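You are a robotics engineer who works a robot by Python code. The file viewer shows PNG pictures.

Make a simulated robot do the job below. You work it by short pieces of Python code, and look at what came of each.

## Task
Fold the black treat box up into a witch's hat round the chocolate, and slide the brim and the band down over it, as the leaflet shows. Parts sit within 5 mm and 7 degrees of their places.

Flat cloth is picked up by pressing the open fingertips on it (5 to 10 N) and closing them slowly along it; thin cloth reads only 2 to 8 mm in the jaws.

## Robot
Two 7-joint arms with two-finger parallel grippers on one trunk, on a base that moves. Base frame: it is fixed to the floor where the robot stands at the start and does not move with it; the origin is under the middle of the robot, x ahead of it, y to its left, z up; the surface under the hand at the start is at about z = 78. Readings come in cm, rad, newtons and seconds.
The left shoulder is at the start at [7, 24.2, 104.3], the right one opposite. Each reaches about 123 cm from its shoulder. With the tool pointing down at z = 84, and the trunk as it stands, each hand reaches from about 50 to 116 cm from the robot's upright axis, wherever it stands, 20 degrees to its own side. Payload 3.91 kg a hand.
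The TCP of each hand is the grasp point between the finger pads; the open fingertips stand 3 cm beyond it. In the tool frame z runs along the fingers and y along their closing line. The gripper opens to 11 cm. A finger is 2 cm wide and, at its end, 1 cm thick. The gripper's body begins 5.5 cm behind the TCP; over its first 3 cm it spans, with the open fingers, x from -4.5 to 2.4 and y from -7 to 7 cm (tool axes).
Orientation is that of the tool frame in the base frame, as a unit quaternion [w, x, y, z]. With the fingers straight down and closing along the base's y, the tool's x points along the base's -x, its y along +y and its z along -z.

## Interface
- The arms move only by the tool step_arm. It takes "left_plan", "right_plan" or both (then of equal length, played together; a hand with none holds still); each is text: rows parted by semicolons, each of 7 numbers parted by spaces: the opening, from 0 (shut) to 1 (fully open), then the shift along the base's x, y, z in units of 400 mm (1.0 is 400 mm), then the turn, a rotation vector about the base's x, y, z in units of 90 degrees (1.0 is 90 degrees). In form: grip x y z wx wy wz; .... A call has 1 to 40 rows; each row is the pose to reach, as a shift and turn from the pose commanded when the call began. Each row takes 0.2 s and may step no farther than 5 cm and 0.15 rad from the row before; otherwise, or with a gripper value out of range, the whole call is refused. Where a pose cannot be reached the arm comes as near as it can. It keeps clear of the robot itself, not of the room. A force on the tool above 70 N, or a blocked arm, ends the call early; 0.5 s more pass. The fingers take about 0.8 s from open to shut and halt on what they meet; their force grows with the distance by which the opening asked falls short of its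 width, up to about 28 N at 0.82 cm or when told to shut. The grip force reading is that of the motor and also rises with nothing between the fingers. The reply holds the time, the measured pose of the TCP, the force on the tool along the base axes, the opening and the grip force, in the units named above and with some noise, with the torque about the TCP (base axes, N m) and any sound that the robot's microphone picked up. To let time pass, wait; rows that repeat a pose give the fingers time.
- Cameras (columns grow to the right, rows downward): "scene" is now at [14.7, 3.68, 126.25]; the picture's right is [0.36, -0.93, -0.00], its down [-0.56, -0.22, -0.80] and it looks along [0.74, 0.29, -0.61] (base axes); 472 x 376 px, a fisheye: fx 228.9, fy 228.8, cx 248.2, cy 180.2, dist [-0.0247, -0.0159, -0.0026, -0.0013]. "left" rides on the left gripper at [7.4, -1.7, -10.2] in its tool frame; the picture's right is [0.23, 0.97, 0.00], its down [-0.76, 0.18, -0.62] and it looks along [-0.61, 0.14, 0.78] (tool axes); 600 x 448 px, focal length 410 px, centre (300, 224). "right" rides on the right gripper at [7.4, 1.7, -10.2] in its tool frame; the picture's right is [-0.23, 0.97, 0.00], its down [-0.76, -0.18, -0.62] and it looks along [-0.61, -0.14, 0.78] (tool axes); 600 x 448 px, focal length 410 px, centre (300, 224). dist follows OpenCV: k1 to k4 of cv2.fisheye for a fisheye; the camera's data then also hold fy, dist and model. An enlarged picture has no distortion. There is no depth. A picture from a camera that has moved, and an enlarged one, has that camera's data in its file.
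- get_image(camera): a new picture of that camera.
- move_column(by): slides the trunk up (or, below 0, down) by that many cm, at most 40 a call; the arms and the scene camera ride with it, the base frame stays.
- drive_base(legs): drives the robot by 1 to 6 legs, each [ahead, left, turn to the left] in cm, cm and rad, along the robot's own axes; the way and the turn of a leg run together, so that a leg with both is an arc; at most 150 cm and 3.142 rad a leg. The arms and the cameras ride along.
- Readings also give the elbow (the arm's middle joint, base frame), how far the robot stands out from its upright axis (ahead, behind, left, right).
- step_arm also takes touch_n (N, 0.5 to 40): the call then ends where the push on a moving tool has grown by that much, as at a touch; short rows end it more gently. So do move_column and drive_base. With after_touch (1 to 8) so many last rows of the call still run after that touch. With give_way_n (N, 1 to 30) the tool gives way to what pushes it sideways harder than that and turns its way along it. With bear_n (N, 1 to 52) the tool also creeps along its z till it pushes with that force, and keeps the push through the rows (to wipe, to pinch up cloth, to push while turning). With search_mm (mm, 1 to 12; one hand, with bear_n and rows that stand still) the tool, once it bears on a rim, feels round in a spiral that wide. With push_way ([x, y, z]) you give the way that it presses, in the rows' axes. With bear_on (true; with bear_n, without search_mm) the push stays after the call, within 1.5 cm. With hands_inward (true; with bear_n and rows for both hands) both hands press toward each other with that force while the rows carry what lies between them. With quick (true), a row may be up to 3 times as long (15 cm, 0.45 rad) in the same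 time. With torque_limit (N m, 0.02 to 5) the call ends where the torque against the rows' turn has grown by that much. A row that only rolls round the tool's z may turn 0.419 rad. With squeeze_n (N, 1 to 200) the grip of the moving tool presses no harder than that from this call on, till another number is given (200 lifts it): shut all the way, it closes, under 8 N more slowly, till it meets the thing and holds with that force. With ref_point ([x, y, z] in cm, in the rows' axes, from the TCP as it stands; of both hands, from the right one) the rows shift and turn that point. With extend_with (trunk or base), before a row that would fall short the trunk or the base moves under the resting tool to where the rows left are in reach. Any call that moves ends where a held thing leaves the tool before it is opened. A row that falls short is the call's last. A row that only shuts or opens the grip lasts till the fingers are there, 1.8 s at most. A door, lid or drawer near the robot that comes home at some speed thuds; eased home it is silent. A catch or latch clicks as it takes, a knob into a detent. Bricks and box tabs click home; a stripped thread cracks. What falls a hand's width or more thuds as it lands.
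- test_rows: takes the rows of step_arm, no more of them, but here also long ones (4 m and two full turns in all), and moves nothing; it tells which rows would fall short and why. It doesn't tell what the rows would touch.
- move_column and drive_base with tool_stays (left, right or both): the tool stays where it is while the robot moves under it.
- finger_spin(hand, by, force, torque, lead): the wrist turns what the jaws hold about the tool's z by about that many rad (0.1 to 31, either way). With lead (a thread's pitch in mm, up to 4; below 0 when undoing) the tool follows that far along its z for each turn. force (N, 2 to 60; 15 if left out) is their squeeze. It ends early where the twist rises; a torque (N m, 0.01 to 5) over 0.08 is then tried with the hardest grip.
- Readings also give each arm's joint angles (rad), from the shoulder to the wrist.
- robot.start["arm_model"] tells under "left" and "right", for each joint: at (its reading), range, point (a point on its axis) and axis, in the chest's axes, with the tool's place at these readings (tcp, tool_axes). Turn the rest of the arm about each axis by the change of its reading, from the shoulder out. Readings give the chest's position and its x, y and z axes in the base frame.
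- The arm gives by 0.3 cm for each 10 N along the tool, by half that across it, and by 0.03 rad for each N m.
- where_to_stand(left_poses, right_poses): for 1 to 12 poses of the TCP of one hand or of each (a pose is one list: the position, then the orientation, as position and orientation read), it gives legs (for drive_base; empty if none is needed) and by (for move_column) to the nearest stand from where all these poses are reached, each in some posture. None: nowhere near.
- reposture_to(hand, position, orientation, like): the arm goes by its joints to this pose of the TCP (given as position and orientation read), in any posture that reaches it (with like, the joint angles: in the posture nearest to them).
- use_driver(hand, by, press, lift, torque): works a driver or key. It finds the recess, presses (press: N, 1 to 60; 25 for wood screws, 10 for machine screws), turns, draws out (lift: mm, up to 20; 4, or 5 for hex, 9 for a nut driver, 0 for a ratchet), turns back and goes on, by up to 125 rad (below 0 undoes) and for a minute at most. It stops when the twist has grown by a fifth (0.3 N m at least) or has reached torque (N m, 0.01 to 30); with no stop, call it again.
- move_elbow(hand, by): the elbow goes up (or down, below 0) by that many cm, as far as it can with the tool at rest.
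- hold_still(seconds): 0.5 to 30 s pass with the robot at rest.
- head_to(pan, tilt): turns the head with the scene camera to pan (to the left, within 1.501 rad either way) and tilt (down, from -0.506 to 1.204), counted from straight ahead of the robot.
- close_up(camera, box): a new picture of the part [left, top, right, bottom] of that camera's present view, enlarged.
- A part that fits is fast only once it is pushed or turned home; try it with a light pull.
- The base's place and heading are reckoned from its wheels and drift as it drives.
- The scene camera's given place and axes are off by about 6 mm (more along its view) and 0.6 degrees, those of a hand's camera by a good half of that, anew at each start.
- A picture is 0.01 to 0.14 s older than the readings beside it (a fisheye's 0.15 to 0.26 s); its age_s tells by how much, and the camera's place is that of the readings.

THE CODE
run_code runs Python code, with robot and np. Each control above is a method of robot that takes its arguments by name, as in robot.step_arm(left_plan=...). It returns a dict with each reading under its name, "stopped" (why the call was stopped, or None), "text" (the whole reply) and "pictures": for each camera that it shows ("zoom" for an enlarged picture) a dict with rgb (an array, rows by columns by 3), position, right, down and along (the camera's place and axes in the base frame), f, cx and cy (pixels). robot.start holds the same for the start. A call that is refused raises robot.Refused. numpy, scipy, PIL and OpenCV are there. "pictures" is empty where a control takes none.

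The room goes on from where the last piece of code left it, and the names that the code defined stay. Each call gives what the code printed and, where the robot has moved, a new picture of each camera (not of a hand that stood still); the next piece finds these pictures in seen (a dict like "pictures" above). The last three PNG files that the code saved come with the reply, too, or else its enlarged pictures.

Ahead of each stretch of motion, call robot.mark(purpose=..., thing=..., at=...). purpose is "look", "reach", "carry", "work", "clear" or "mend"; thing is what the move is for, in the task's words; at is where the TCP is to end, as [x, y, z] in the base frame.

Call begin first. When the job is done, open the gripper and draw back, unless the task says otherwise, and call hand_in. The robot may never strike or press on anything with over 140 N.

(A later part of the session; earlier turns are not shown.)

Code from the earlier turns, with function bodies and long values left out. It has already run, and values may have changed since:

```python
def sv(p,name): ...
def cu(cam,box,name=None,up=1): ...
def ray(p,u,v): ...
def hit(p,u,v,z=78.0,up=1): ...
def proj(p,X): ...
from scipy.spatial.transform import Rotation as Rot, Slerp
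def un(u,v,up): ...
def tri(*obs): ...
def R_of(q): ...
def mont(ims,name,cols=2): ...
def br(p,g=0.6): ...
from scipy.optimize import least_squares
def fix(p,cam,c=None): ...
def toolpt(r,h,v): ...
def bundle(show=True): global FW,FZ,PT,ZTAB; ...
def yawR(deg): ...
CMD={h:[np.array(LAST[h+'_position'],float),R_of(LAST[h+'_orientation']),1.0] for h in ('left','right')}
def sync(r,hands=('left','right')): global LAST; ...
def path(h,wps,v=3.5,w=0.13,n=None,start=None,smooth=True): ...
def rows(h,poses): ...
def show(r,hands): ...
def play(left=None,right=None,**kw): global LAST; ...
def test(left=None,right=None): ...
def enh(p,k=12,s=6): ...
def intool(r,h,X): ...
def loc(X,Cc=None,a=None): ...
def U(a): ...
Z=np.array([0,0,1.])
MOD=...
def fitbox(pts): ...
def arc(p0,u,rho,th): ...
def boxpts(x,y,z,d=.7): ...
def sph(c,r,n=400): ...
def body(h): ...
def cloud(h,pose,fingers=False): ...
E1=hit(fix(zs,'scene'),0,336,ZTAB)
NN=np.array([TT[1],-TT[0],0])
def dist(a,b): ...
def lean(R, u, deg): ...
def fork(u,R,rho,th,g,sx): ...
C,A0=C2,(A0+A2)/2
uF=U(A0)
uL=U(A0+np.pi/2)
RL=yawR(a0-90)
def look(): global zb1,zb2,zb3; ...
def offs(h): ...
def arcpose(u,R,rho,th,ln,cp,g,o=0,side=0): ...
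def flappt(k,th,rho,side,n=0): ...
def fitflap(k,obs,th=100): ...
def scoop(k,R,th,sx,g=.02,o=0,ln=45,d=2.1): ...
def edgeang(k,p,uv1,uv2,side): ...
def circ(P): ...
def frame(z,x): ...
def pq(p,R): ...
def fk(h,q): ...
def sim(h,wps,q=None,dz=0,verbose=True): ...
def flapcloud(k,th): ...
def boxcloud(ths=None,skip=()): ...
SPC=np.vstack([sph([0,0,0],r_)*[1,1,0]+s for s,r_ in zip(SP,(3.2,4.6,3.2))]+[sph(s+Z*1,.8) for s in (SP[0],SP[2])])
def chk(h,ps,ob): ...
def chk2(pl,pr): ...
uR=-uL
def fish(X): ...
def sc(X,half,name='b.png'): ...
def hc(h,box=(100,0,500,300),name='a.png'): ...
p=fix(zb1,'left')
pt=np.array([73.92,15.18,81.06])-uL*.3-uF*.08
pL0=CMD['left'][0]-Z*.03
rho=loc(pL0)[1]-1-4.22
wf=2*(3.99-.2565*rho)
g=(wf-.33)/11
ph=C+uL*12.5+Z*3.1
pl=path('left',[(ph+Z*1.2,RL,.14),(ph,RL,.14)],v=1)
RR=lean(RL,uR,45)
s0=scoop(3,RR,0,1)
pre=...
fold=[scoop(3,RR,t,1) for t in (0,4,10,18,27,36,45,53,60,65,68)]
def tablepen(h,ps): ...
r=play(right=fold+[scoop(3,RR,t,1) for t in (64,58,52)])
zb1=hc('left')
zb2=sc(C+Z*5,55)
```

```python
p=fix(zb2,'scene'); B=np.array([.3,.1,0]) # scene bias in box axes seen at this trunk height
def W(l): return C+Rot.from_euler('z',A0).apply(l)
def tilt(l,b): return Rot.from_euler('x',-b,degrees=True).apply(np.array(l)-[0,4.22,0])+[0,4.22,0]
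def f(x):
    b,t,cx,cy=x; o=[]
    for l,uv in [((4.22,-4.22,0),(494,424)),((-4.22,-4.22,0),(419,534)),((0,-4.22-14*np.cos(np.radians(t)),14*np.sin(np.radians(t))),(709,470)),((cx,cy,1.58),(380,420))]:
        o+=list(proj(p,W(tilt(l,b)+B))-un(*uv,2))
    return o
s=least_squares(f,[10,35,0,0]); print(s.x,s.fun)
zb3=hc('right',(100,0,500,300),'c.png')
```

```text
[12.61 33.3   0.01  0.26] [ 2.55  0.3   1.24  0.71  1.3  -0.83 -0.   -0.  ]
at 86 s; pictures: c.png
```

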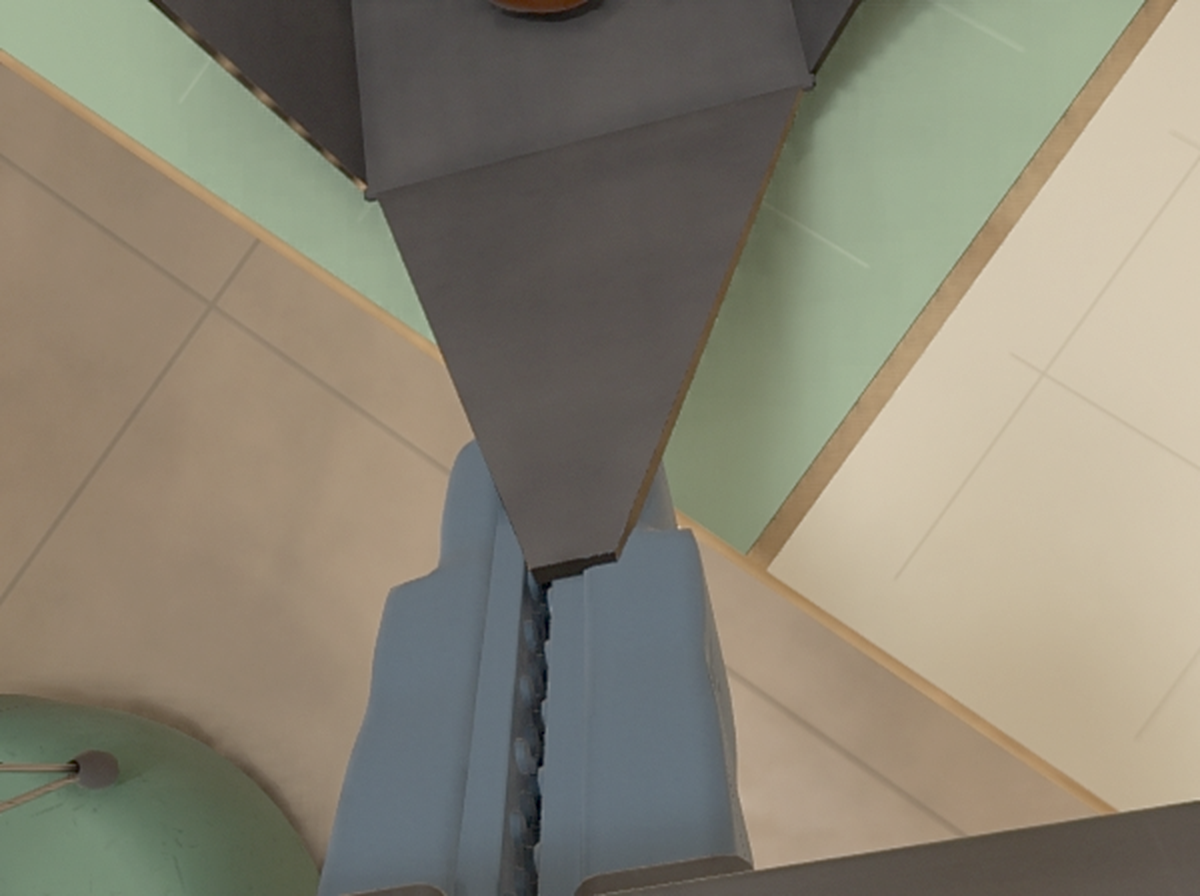

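```python
p0=CMD['left'][0]
pl=path('left',[(p0+Z*1.5+uL*.3,RL,.3),(C+uL*15.3+Z*5.0,RL,.42)],v=1.1)
pr=[tuple(CMD['right'])]*len(pl)+[scoop(3,RR,t,1) for t in (49,45,40,35,30,25,20)]
robot.mark(purpose='mend',thing='tilted base of the treat box',at=list(pr[-1][0]))
r=play(left=pl,right=pr)
zb1=hc('left'); zb2=sc(C+Z*5,55); zb3=hc('right',(100,0,500,300),'c.png')
```

```text
t 88.4 stopped: None ["left joints allow a turn about the tool's z of: [2.094, -4.189]", "right joints allow a turn about the tool's z of: [3.316, -4.014]"]
  left [73.3  14.95 82.99] F [-1.3  0.6  0. ] T [-0.02  0.01 -0.01] w 4.54 gf 0.0 q [ 1.16  0.72 -1.49  1.8   1.23 -1.46 -0.83] oerr [0.06 0.32 0.01]
  right [ 61.93 -16.93  82.29] F [ 0.8  0.3 -0.1] T [ 0.    0.02 -0.01] w 0.19 gf 0.1 q [ 1.26  1.06 -1.85  2.1  -1.87  0.4  -0.18] oerr [ 0.3   0.28 -0.16]
at 88 s; pictures: scene, right, left, a.png, b.png, c.png
```

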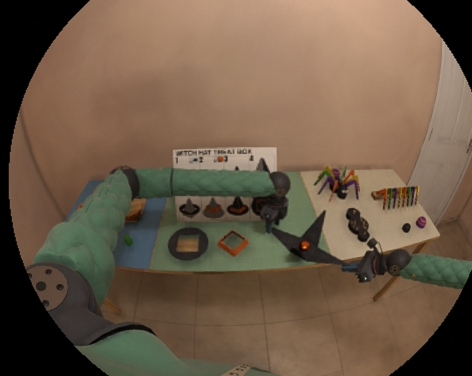

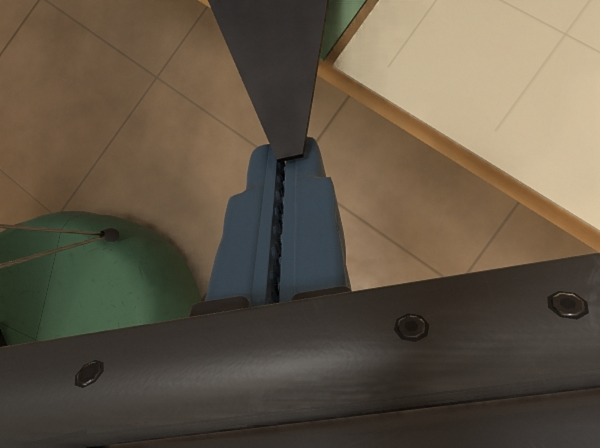

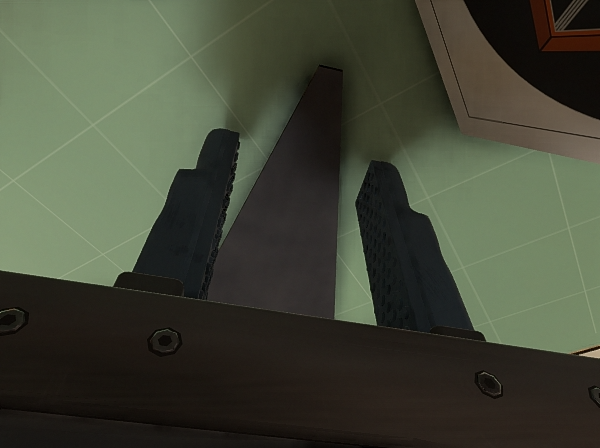

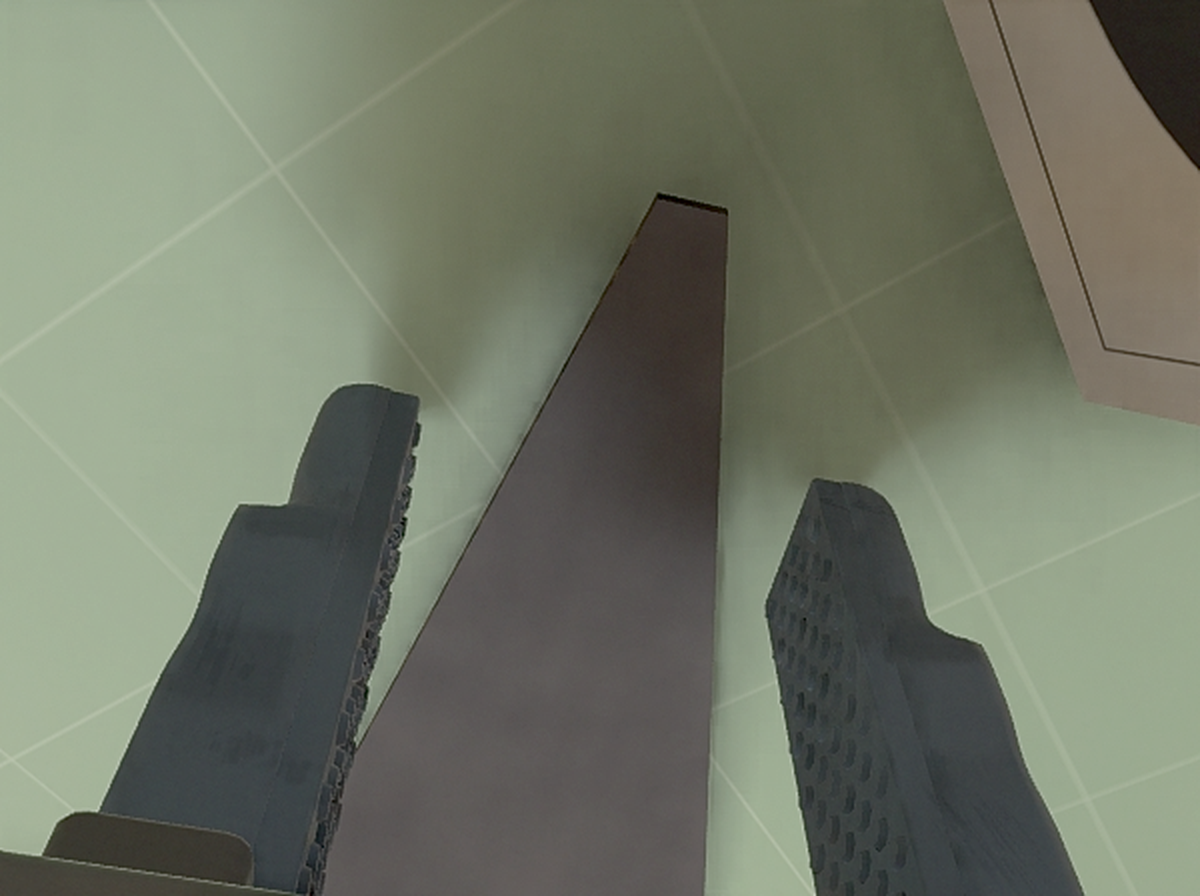

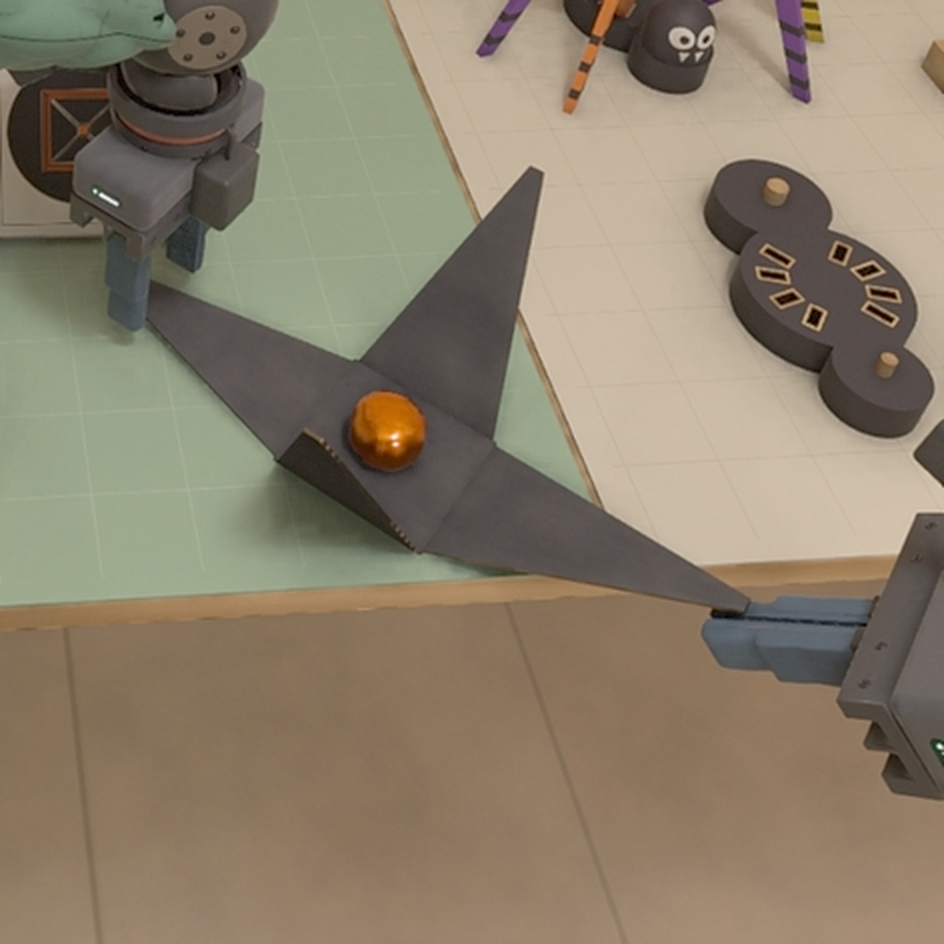

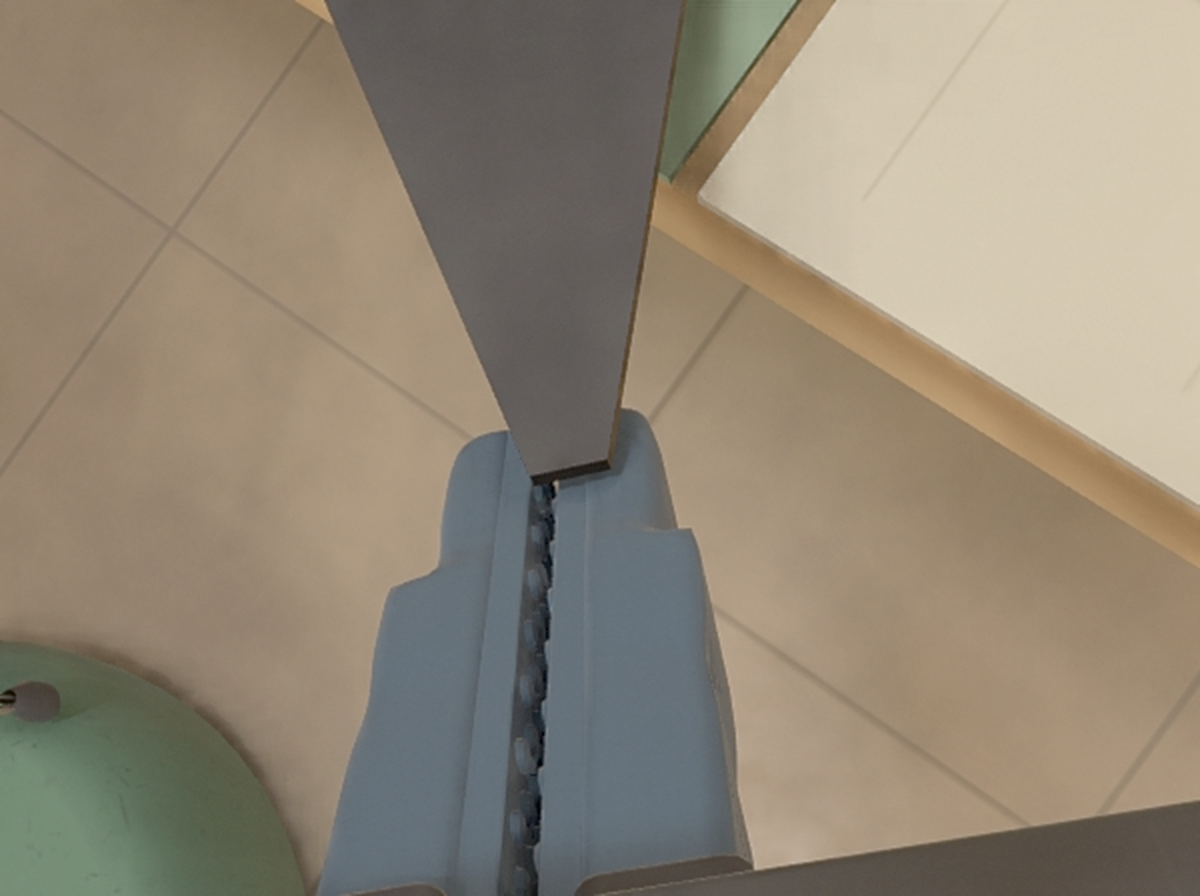

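```python
p=fix(zb2,'scene'); Bw=Rot.from_euler('z',A0).apply(B)
C2,A2=fitbox({k:hit(p,*uv,78.21,2)-Bw for k,uv in dict(cFL=(358,359),cFR=(497,444),cNR=(419,552),cNL=(276,459)).items()}); print(loc(C2))
print('choc',loc(hit(p,388,431,79.79,2)-Bw,C2,A2))
pl_=fix(zb1,'left')
for z in (78.21,78.6,79,79.5,80):
    t1,t2=[hit(pl_,*uv,z,2) for uv in [(657,199),(728,215)]]; print(z,loc((t1+t2)/2,C2,A2),np.linalg.norm(t1-t2))
Cs,As=C,A0; C,A0=C2,A2
print(edgeang(1,pl_,un(657,199,2),un(361,740,2),1),edgeang(1,pl_,un(728,215,2),un(705,890,2),-1))
def sfix(z):
    q=fix(z,'scene'); q['position']=q['position']-Bw; return q
p=sfix(zb2)
print(fitflap(1,[(p,un(152,280,2),-1),(p,un(148,321,2),1)],5),fitflap(3,[(p,un(746,606,2),0)],15),fitflap(0,[(p,un(537,170,2),0)],50),fitflap(2,[(p,un(314,433,2),0)],60))
zb3=sc(flappt(3,17,14,0),15,'c.png')
```

```text
box [68.55  0.95] -20.05650066849457 res 0.08702783489869148
[0.08 0.41 0.  ]
choc [-0.05  0.18  1.58]
78.21 [-0.02 17.83  0.  ] 0.8576234017358894
78.6 [-0.08 17.94  0.39] 0.8346983252511868
79 [-0.13 18.06  0.79] 0.8111854262925018
79.5 [-0.2  18.21  1.29] 0.7817943025941666
80 [-0.27 18.36  1.79] 0.7524031788958045
5.0 43.19999999999986
(np.float64(2.5), array([ 0.07, -0.1 ])) (np.float64(19.6), array([ 0.07, -0.01])) (np.float64(53.9), array([0.  , 0.01])) (np.float64(63.9), array([-0.1 , -0.06]))
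at 88 s; pictures: c.png
```

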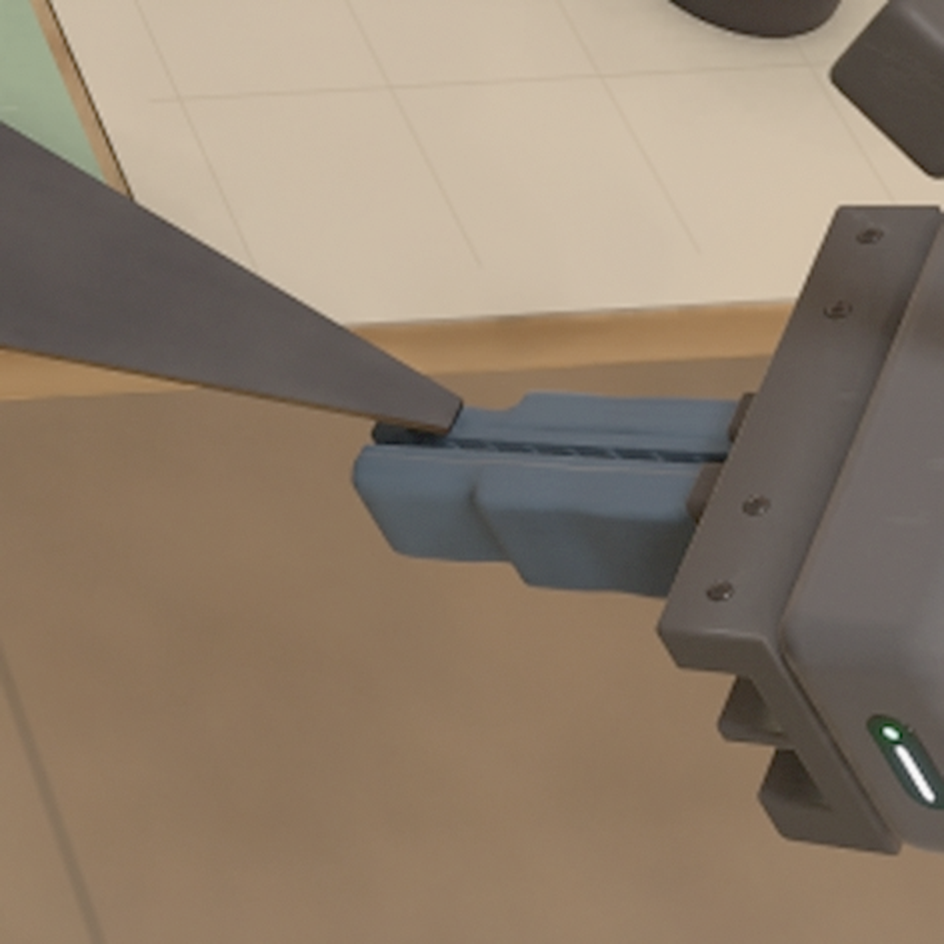

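```python
uF=U(A0);uL=U(A0+np.pi/2);uN=-uF;uR=-uL
e1,e2=[intool(r,'left',hit(pl_,*uv,78.85,2)) for uv in [(480,525),(716,565)]]; print(e1,e2)
dy=(e1[1]+e2[1])/2
pL0=CMD['left'][0]+RL.apply([0.4,dy,0])-Z*(r['left_position'][2]-81.2)
robot.mark(purpose='reach',thing='left flap of the treat box',at=list(pL0))
ps=path('left',[(pL0,RL,.33)],n=3)
r=play(left=ps+[ps[-1]])
zb1=hc('left'); print(loc(r['left_position']))
```

```text
[-1.39 -1.37  4.15] [-1.29  1.86  4.13]
t 89.6 stopped: None ["left joints allow a turn about the tool's z of: [2.094, -4.189]"]
  left [73.83 15.17 81.18] F [ 0.7 -0.8 -1.2] T [-0.01  0.02  0.02] w 3.68 gf 0.1 q [ 1.14  0.72 -1.49  1.77  1.21 -1.43 -0.84] oerr [-0.2   0.28  0.1 ]
[ 0.09 15.17  2.97]
at 90 s; pictures: scene, left, a.png
```

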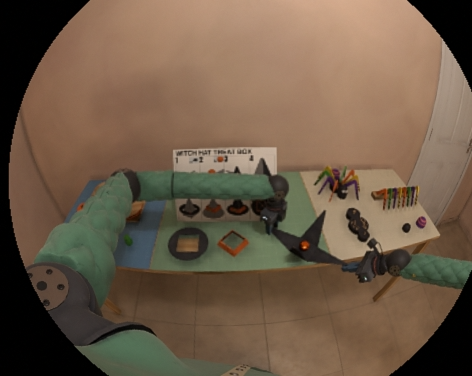

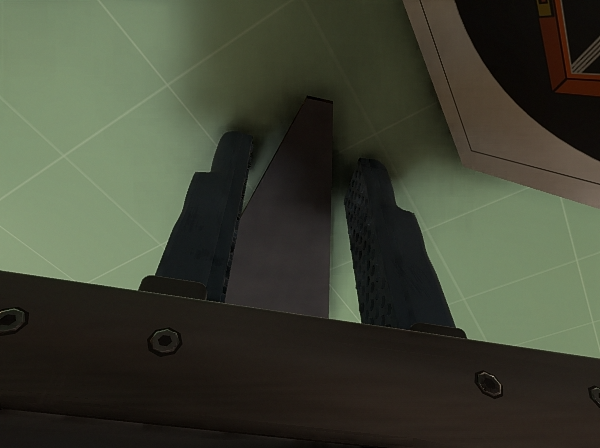

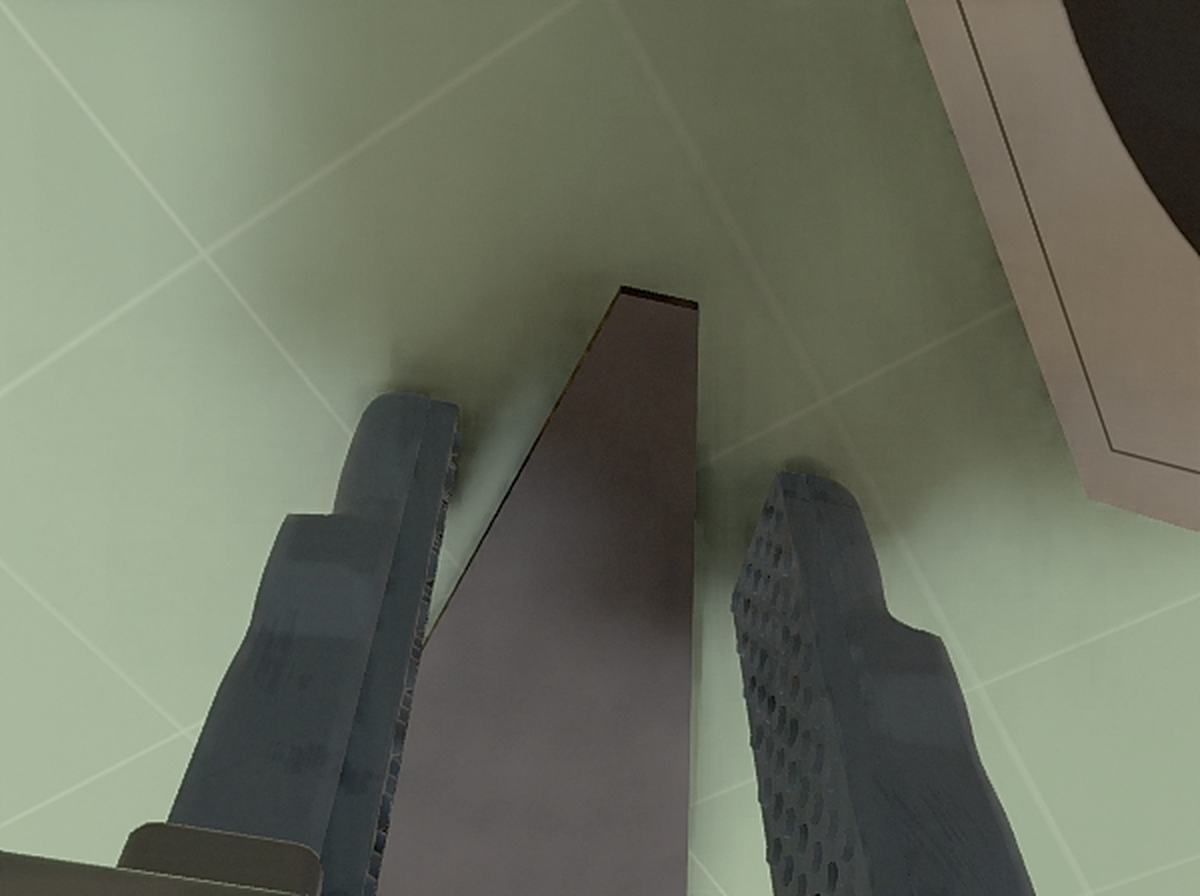

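```python
pL0=CMD['left'][0]-Z*.07; rho=9.95; gL=2.6/11
o_r=offs('right'); o_l=offs('left'); print(o_l,o_r)
pl=[(pL0,RL,.28),(pL0,RL,gL)]+[(arc(pL0,uL,rho,t+3)-arc(pL0*0,uL,rho,3),RL,gL) for t in (1.5,4,8,13,18,22)]
pr=[scoop(3,RR,t,1,o=o_r) for t in (19,19,19,19,20,21,23,25)]
robot.mark(purpose='work',thing='left and right flaps of the treat box',at=list(C+uL*4+Z*12))
r=play(left=pl,right=pr)
zb1=hc('left'); zb2=sc(C+Z*5,55)
```

```text
[-0.05 -0.11 -0.24] [-0.05  0.06 -0.48]
t 91.7 stopped: None ["left joints allow a turn about the tool's z of: [2.094, -4.189]", "right joints allow a turn about the tool's z of: [3.316, -4.014]"]
  left [73.53 14.42 84.64] F [-0.5  0.2 -1.2] T [-0.01  0.01 -0.03] w 2.77 gf 5.3 q [ 1.17  0.72 -1.47  1.81  1.24 -1.48 -0.82] oerr [-0.08  0.51  0.01]
  right [ 62.31 -16.19  83.87] F [ 0.1  0.2 -0.1] T [-0.01  0.02  0.  ] w 0.19 gf 0.1 q [ 1.27  1.06 -1.83  2.12 -1.87  0.42 -0.16] oerr [ 0.3   0.28 -0.16]
at 92 s; pictures: scene, right, left, a.png, b.png
```

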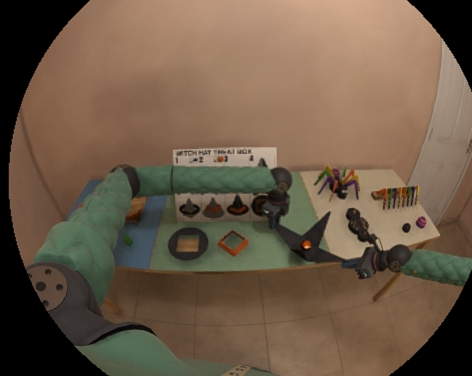

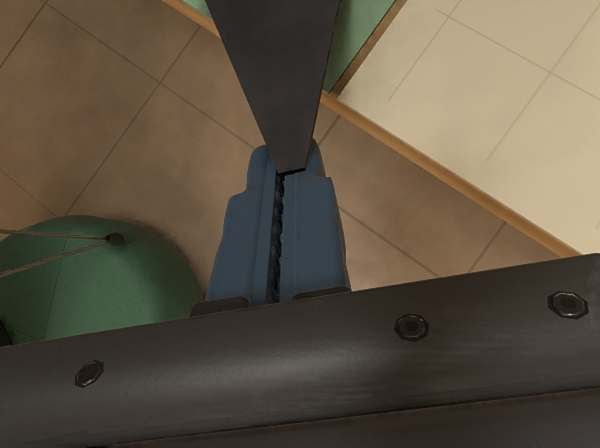

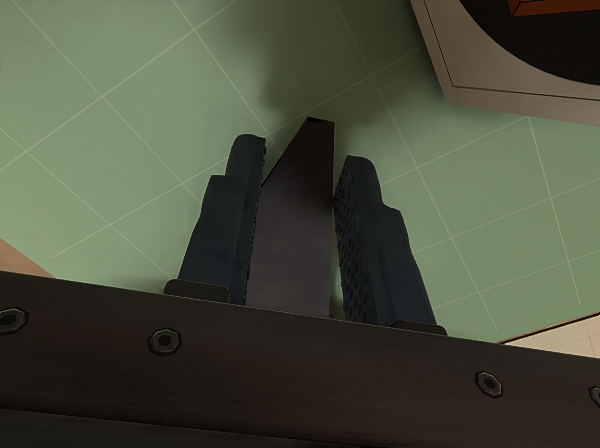

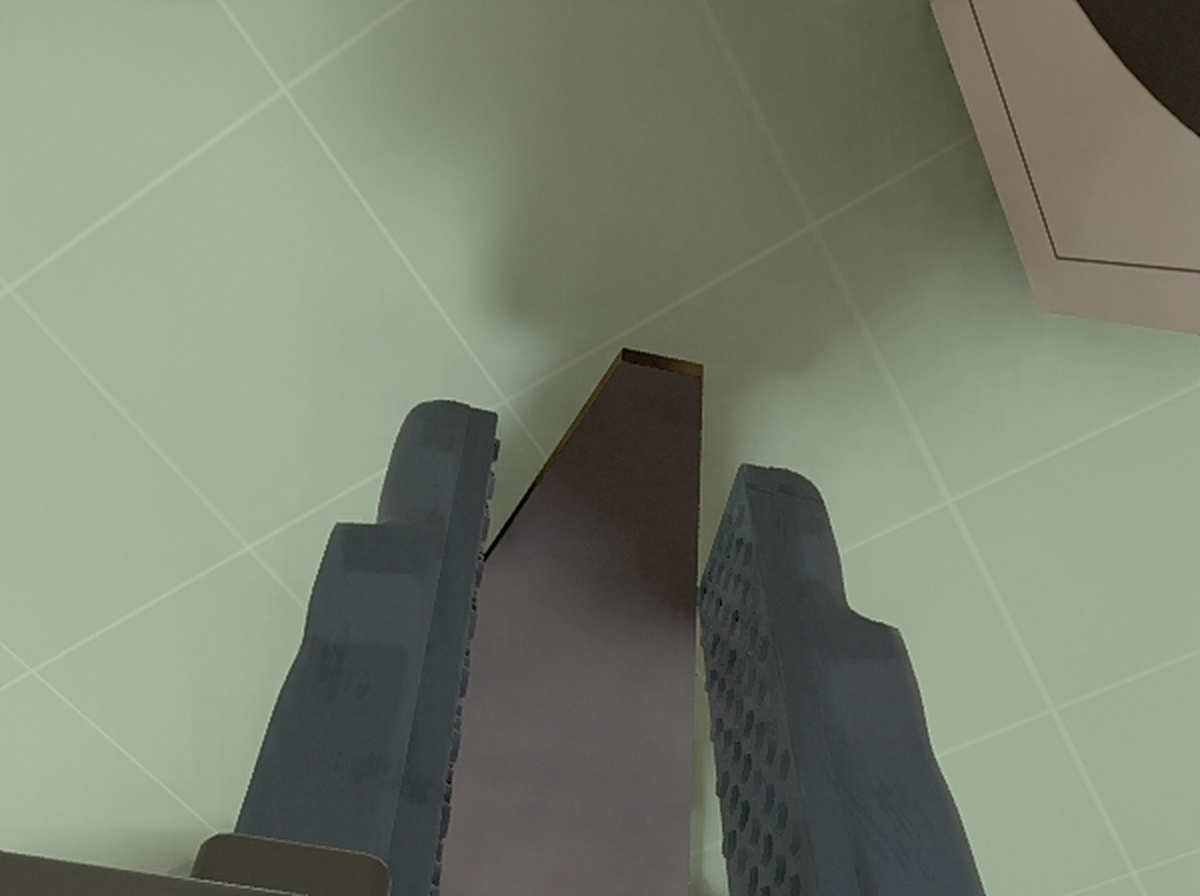

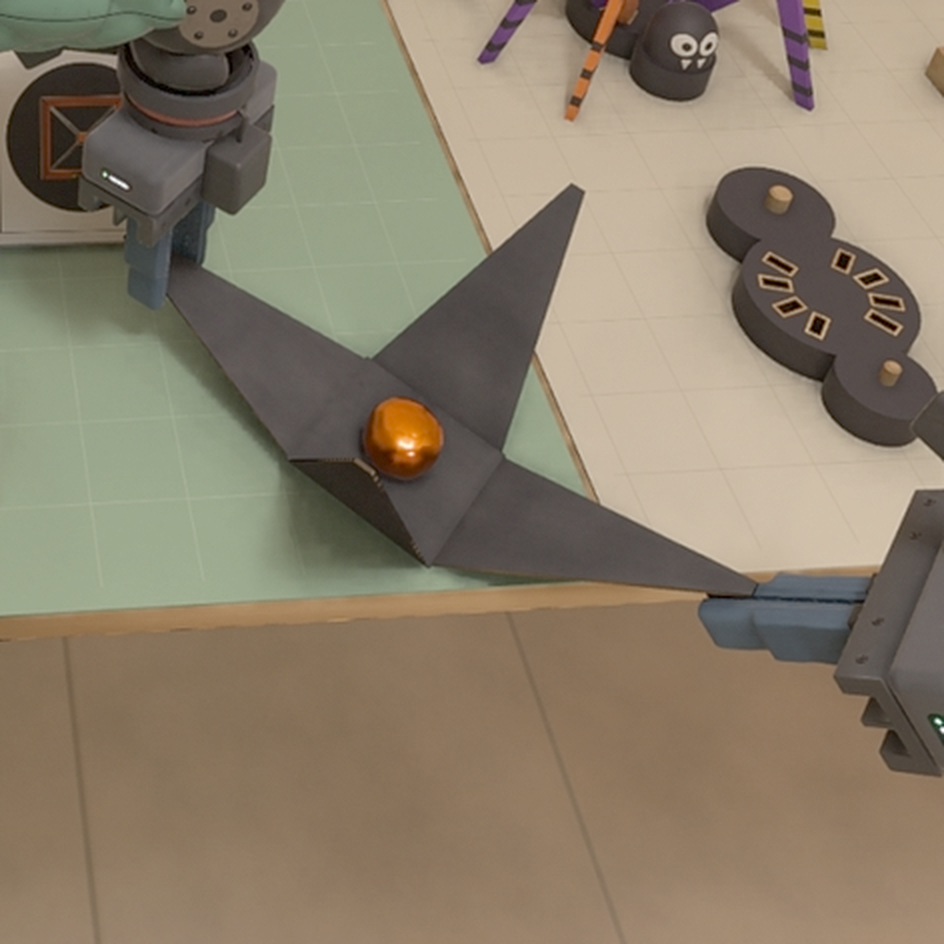

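```python
def fitfull(p,corners,tips={},edges=(),choc=None,th0=(52,20,64,25)):
    def T(x,l): return C+Rot.from_euler('z',A0).apply(x[:3]+Rot.from_rotvec(np.radians(x[3:6])).apply(l))
    def fl(k,th,rho,side): return loc(flappt(k,th,rho,side))
    def f(x):
        o=[]
        for k,uv in corners.items(): o+=list(proj(p,T(x,[*MOD[k],0]))-un(*uv,2))
        for k,uv in tips.items(): o+=list(proj(p,T(x,fl(k,x[6+k],14,0)))-un(*uv,2))
        for k,side,uv in edges:
            a=proj(p,T(x,fl(k,x[6+k],0,side)));b=proj(p,T(x,fl(k,x[6+k],14,side)));d=(b-a)/np.linalg.norm(b-a);e=np.array(un(*uv,2))-a;o.append(d[0]*e[1]-d[1]*e[0])
        o+=list((x[6:10]-th0)/20)
        o.append(50*(min(T(x,[*MOD[k],0])[2] for k in ('cFL','cFR','cNL','cNR'))-C[2])); o.append(x[4]*.5)
        o+=list(proj(p,T(x,[x[10],x[11],1.58]))-un(*choc,2)) if choc else list(x[10:])
        return o
    s=least_squares(f,[0,0,.1,.5,0,0,*th0,0,0]); print('pos',s.x[:3],'rot',s.x[3:6],'flaps',s.x[6:10],'choc',s.x[10:],'res',abs(s.fun).max()); return s.x
x=fitfull(sfix(zb2),dict(cFL=(369,357),cFR=(504,456),cNR=(429,568),cNL=(287,460)),{0:(578,188),2:(366,465),3:(757,589)},[(1,-1,(203,266)),(1,1,(169,299))],(403,438))
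print(loc(toolpt(r,'left',[-1,0,3])),loc(toolpt(r,'right',[1,0,3])))
```

```text
pos [-0.05 -0.47  0.65] rot [8.73 0.22 0.87] flaps [50.57  9.25 63.96 35.13] choc [0.06 0.22] res 0.912853066722974
[ 0.04 13.35  3.44] [  0.01 -15.41   4.26]
at 92 s; pictures: none, as the robot has not moved
```

```python
o_l=offs('left'); o_r=offs('right'); cpL=np.array([-1,0,2.5])
l=loc(toolpt(r,'left',cpL))-[0,4.22,-.09]; th0=np.degrees(np.arctan2(l[2],l[1])); rho=np.hypot(l[1],l[2]); print(th0,rho)
seq=[(th0+1,-5),(th0+3,-10),(30,-16),(34,-21),(39,-26),(44,-30),(48,-33),(48,-33)]
pl=[arcpose(uL,RL,rho+.1,t,ln,cpL,gL,o_l,-l[0]) for t,ln in seq]
pr=[scoop(3,RR,t,1,o=o_r) for t in (28,31,34,37,40,42,44,44)]
print(chk2(pl,pr),chk('left',pl,boxcloud(skip=(1,3))))
test(left=pl,right=pr)
r=play(left=pl,right=pr)
zb1=hc('left'); zb2=sc(C+Z*5,55)
```

```text
23.809531367138728 9.977879323297953
[24.9 22.5 19.5 16.9 14.1 11.8 10.  10. ] [8.6 7.8 6.9 6.1 5.3 4.7 4.2 4.2]
every row is in reach
t 93.9 stopped: None ["left joints allow a turn about the tool's z of: [2.618, -3.665]", "right joints allow a turn about the tool's z of: [3.142, -4.014]"]
  left [71.96 10.82 88.4 ] F [0.2 1.1 0.2] T [0.01 0.01 0.  ] w 2.74 gf 4.6 q [ 1.37  0.53 -1.75  1.86  1.02 -1.85 -0.55] oerr [-0.19  0.13  0.21]
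  right [ 63.22 -13.74  87.74] F [ 0.2  0.  -1.2] T [ 0.03 -0.04  0.  ] w 0.19 gf 0.1 q [ 1.32  1.03 -1.81  2.15 -1.89  0.48 -0.07] oerr [ 0.22  0.22 -0.19]
at 94 s; pictures: scene, right, left, a.png, b.png
```

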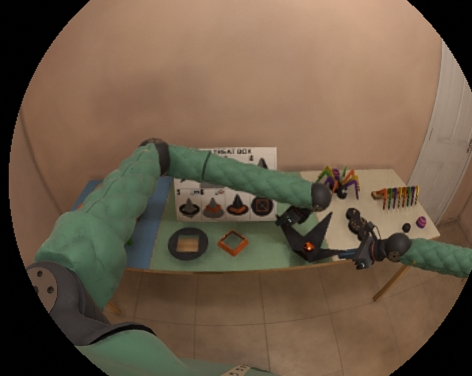

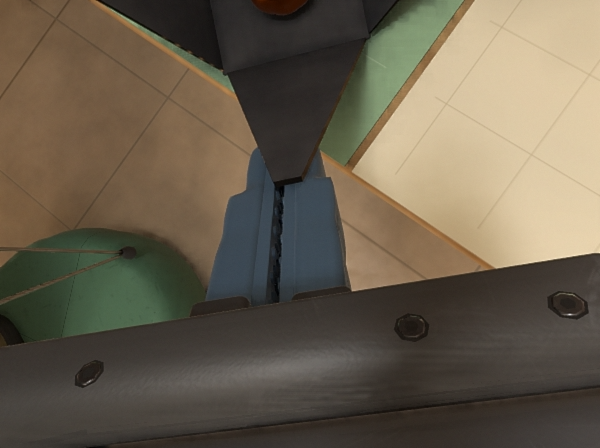

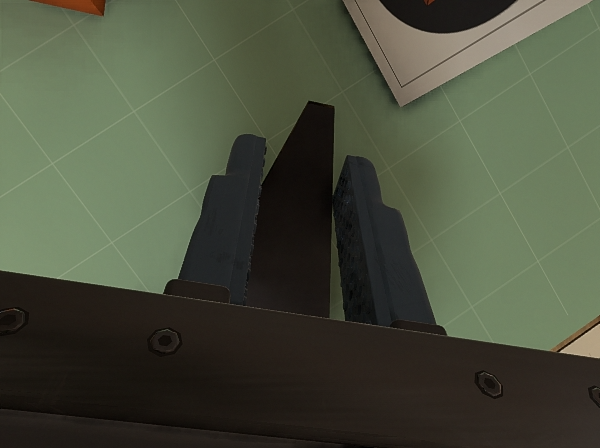

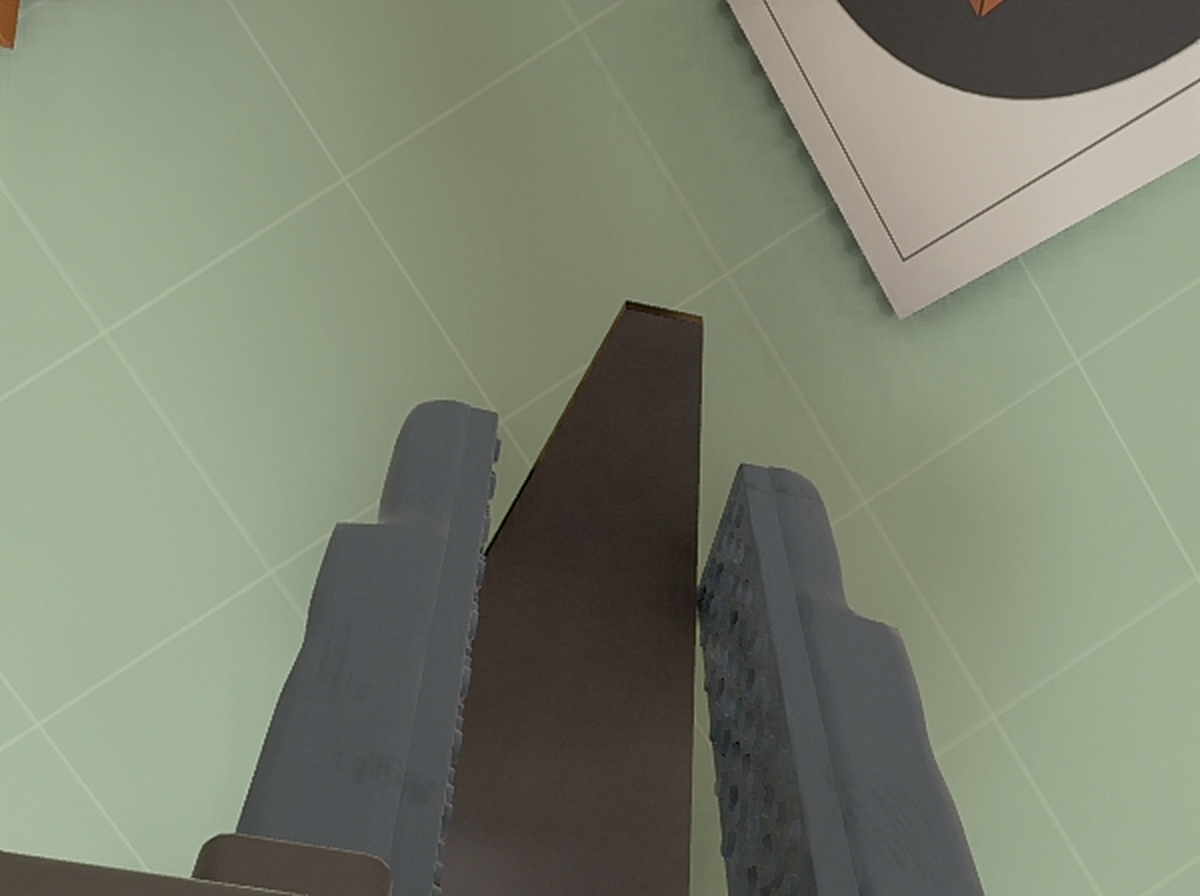

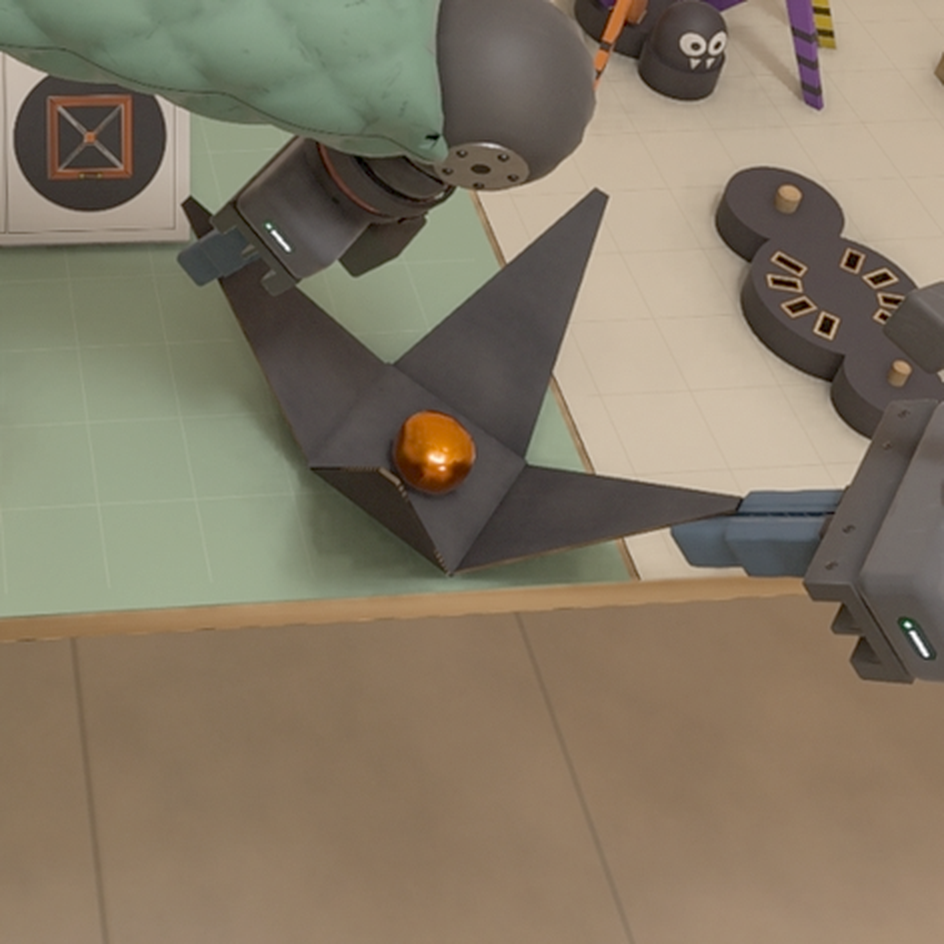

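```python
x=fitfull(sfix(zb2),dict(cFL=(391,362),cFR=(527,462),cNR=(451,575),cNL=(309,467)),{0:(602,193),2:(387,471),3:(741,504),1:(187,200)},[],(434,452))
print(loc(toolpt(r,'left',[-1,0,3])),loc(toolpt(r,'right',[1,0,3])))
zb3=sc(C+Z*1,22,'c.png')
```

```text
pos [ 0.14 -1.2   0.65] rot [8.33 0.51 0.55] flaps [46.09 28.87 63.47 55.38] choc [-0.04 -0.35] res 1.5190111495168825
[-0.18 11.22  7.13] [  0.02 -12.8    8.13]
at 94 s; pictures: c.png
```

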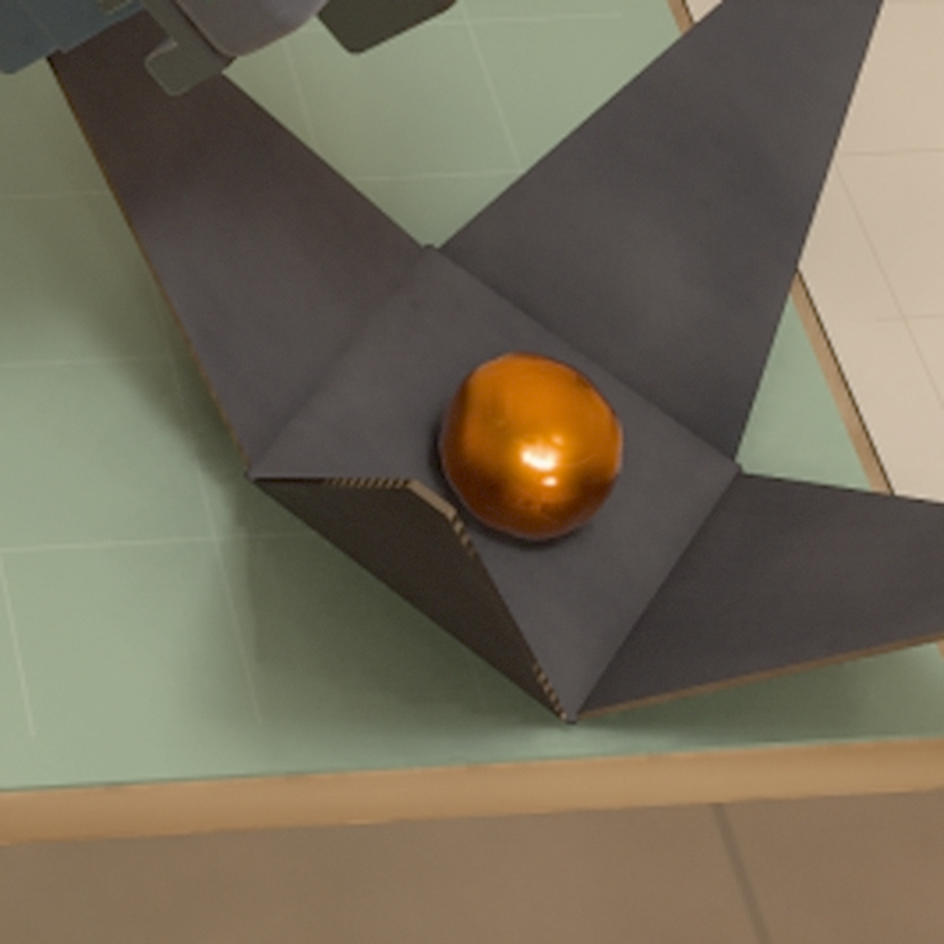

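```python
zr=hc('right',(160,0,440,209),'c.png')
pr_=fix(seen['right'],'right'); p=sfix(zb2)
for n,a,b in (('cNR',(221,74),(451,575)),('cFR',(371,37),(527,462)),('tipR',(288,180),(741,504))):
    X,e=tri((pr_,*a),(p,*un(*b,2))); print(n,loc(X),e)
X,e=tri((fix(zb1,'left'),*un(664,314,2)),(p,*un(187,200,2))); print('tipL',loc(X),e)
```

```text
cNR [-4.35 -5.49  0.35] [0.09, 0.09]
cFR [ 4.2  -5.35  0.13] [0.06, 0.06]
tipR [  0.08 -14.89  10.6 ] [0.02, 0.02]
tipL [-0.25 13.89 10.05] [0.06, 0.06]
at 94 s; pictures: c.png
```

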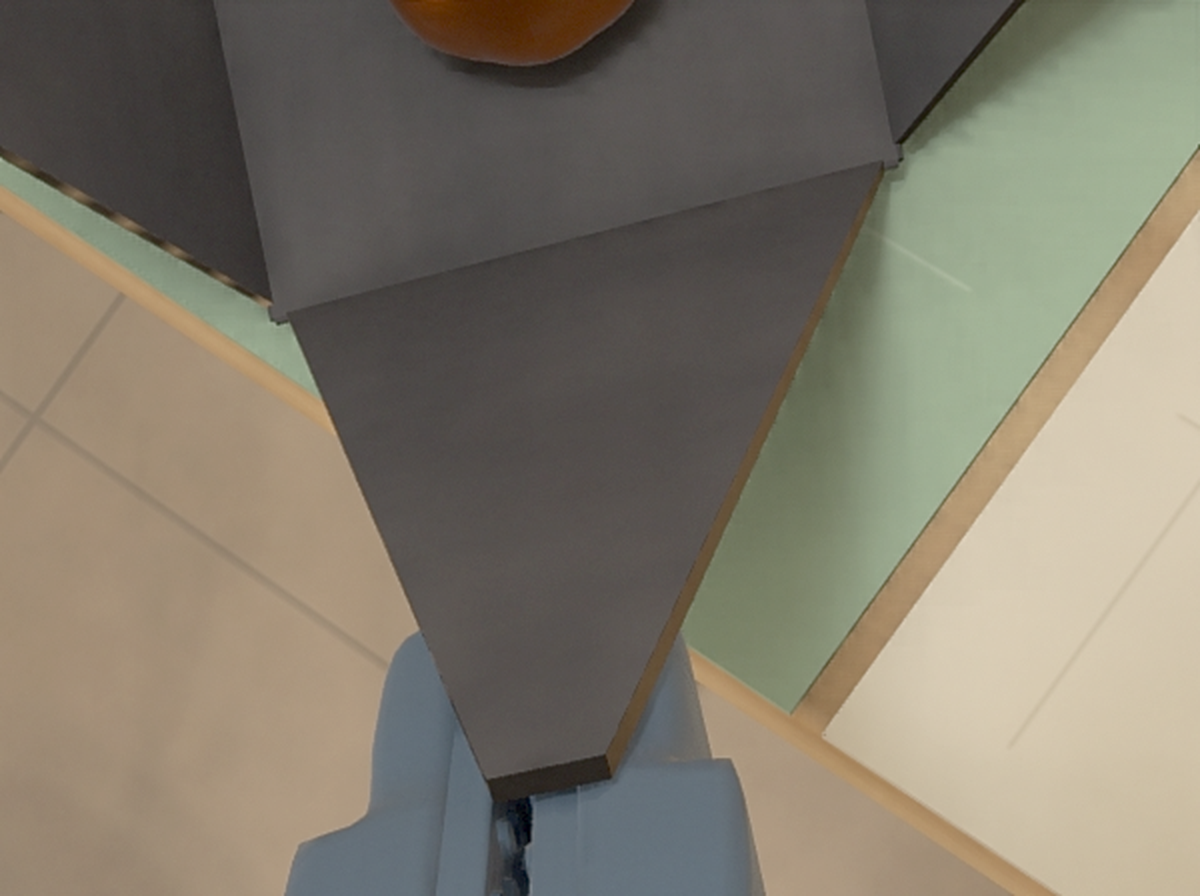

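```python
seq=[(46,-32),(42,-30),(38,-28),(34,-25),(30,-22),(26,-18),(22,-15),(19,-12)]
pl=[arcpose(uL,RL,rho+.15,t,ln,cpL,gL,o_l,-l[0]) for t,ln in seq]
pr=[scoop(3,RR,t,1,o=o_r) for t in (44,43,41,38,34,30,27,24)]
robot.mark(purpose='mend',thing='tilted base of the treat box',at=list(pl[-1][0]))
r=play(left=pl,right=pr)
zb1=hc('left'); zb2=sc(C+Z*5,55); zb3=hc('right',name='c.png')
```

```text
t 96.0 stopped: None ["left joints allow a turn about the tool's z of: [2.269, -4.014]", "right joints allow a turn about the tool's z of: [3.316, -4.014]"]
  left [73.54 14.26 84.1 ] F [-0.4  0.   0.3] T [ 0.02 -0.03 -0.02] w 2.73 gf 4.7 q [ 1.3   0.67 -1.67  1.82  1.15 -1.53 -0.7 ] oerr [0.06 0.16 0.01]
  right [ 62.22 -16.39  83.78] F [-0.2 -0.4 -0.8] T [-0.02  0.01  0.  ] w 0.19 gf 0.0 q [ 1.27  1.06 -1.83  2.11 -1.87  0.42 -0.16] oerr [ 0.3   0.28 -0.16]
at 96 s; pictures: scene, right, left, a.png, b.png, c.png
```

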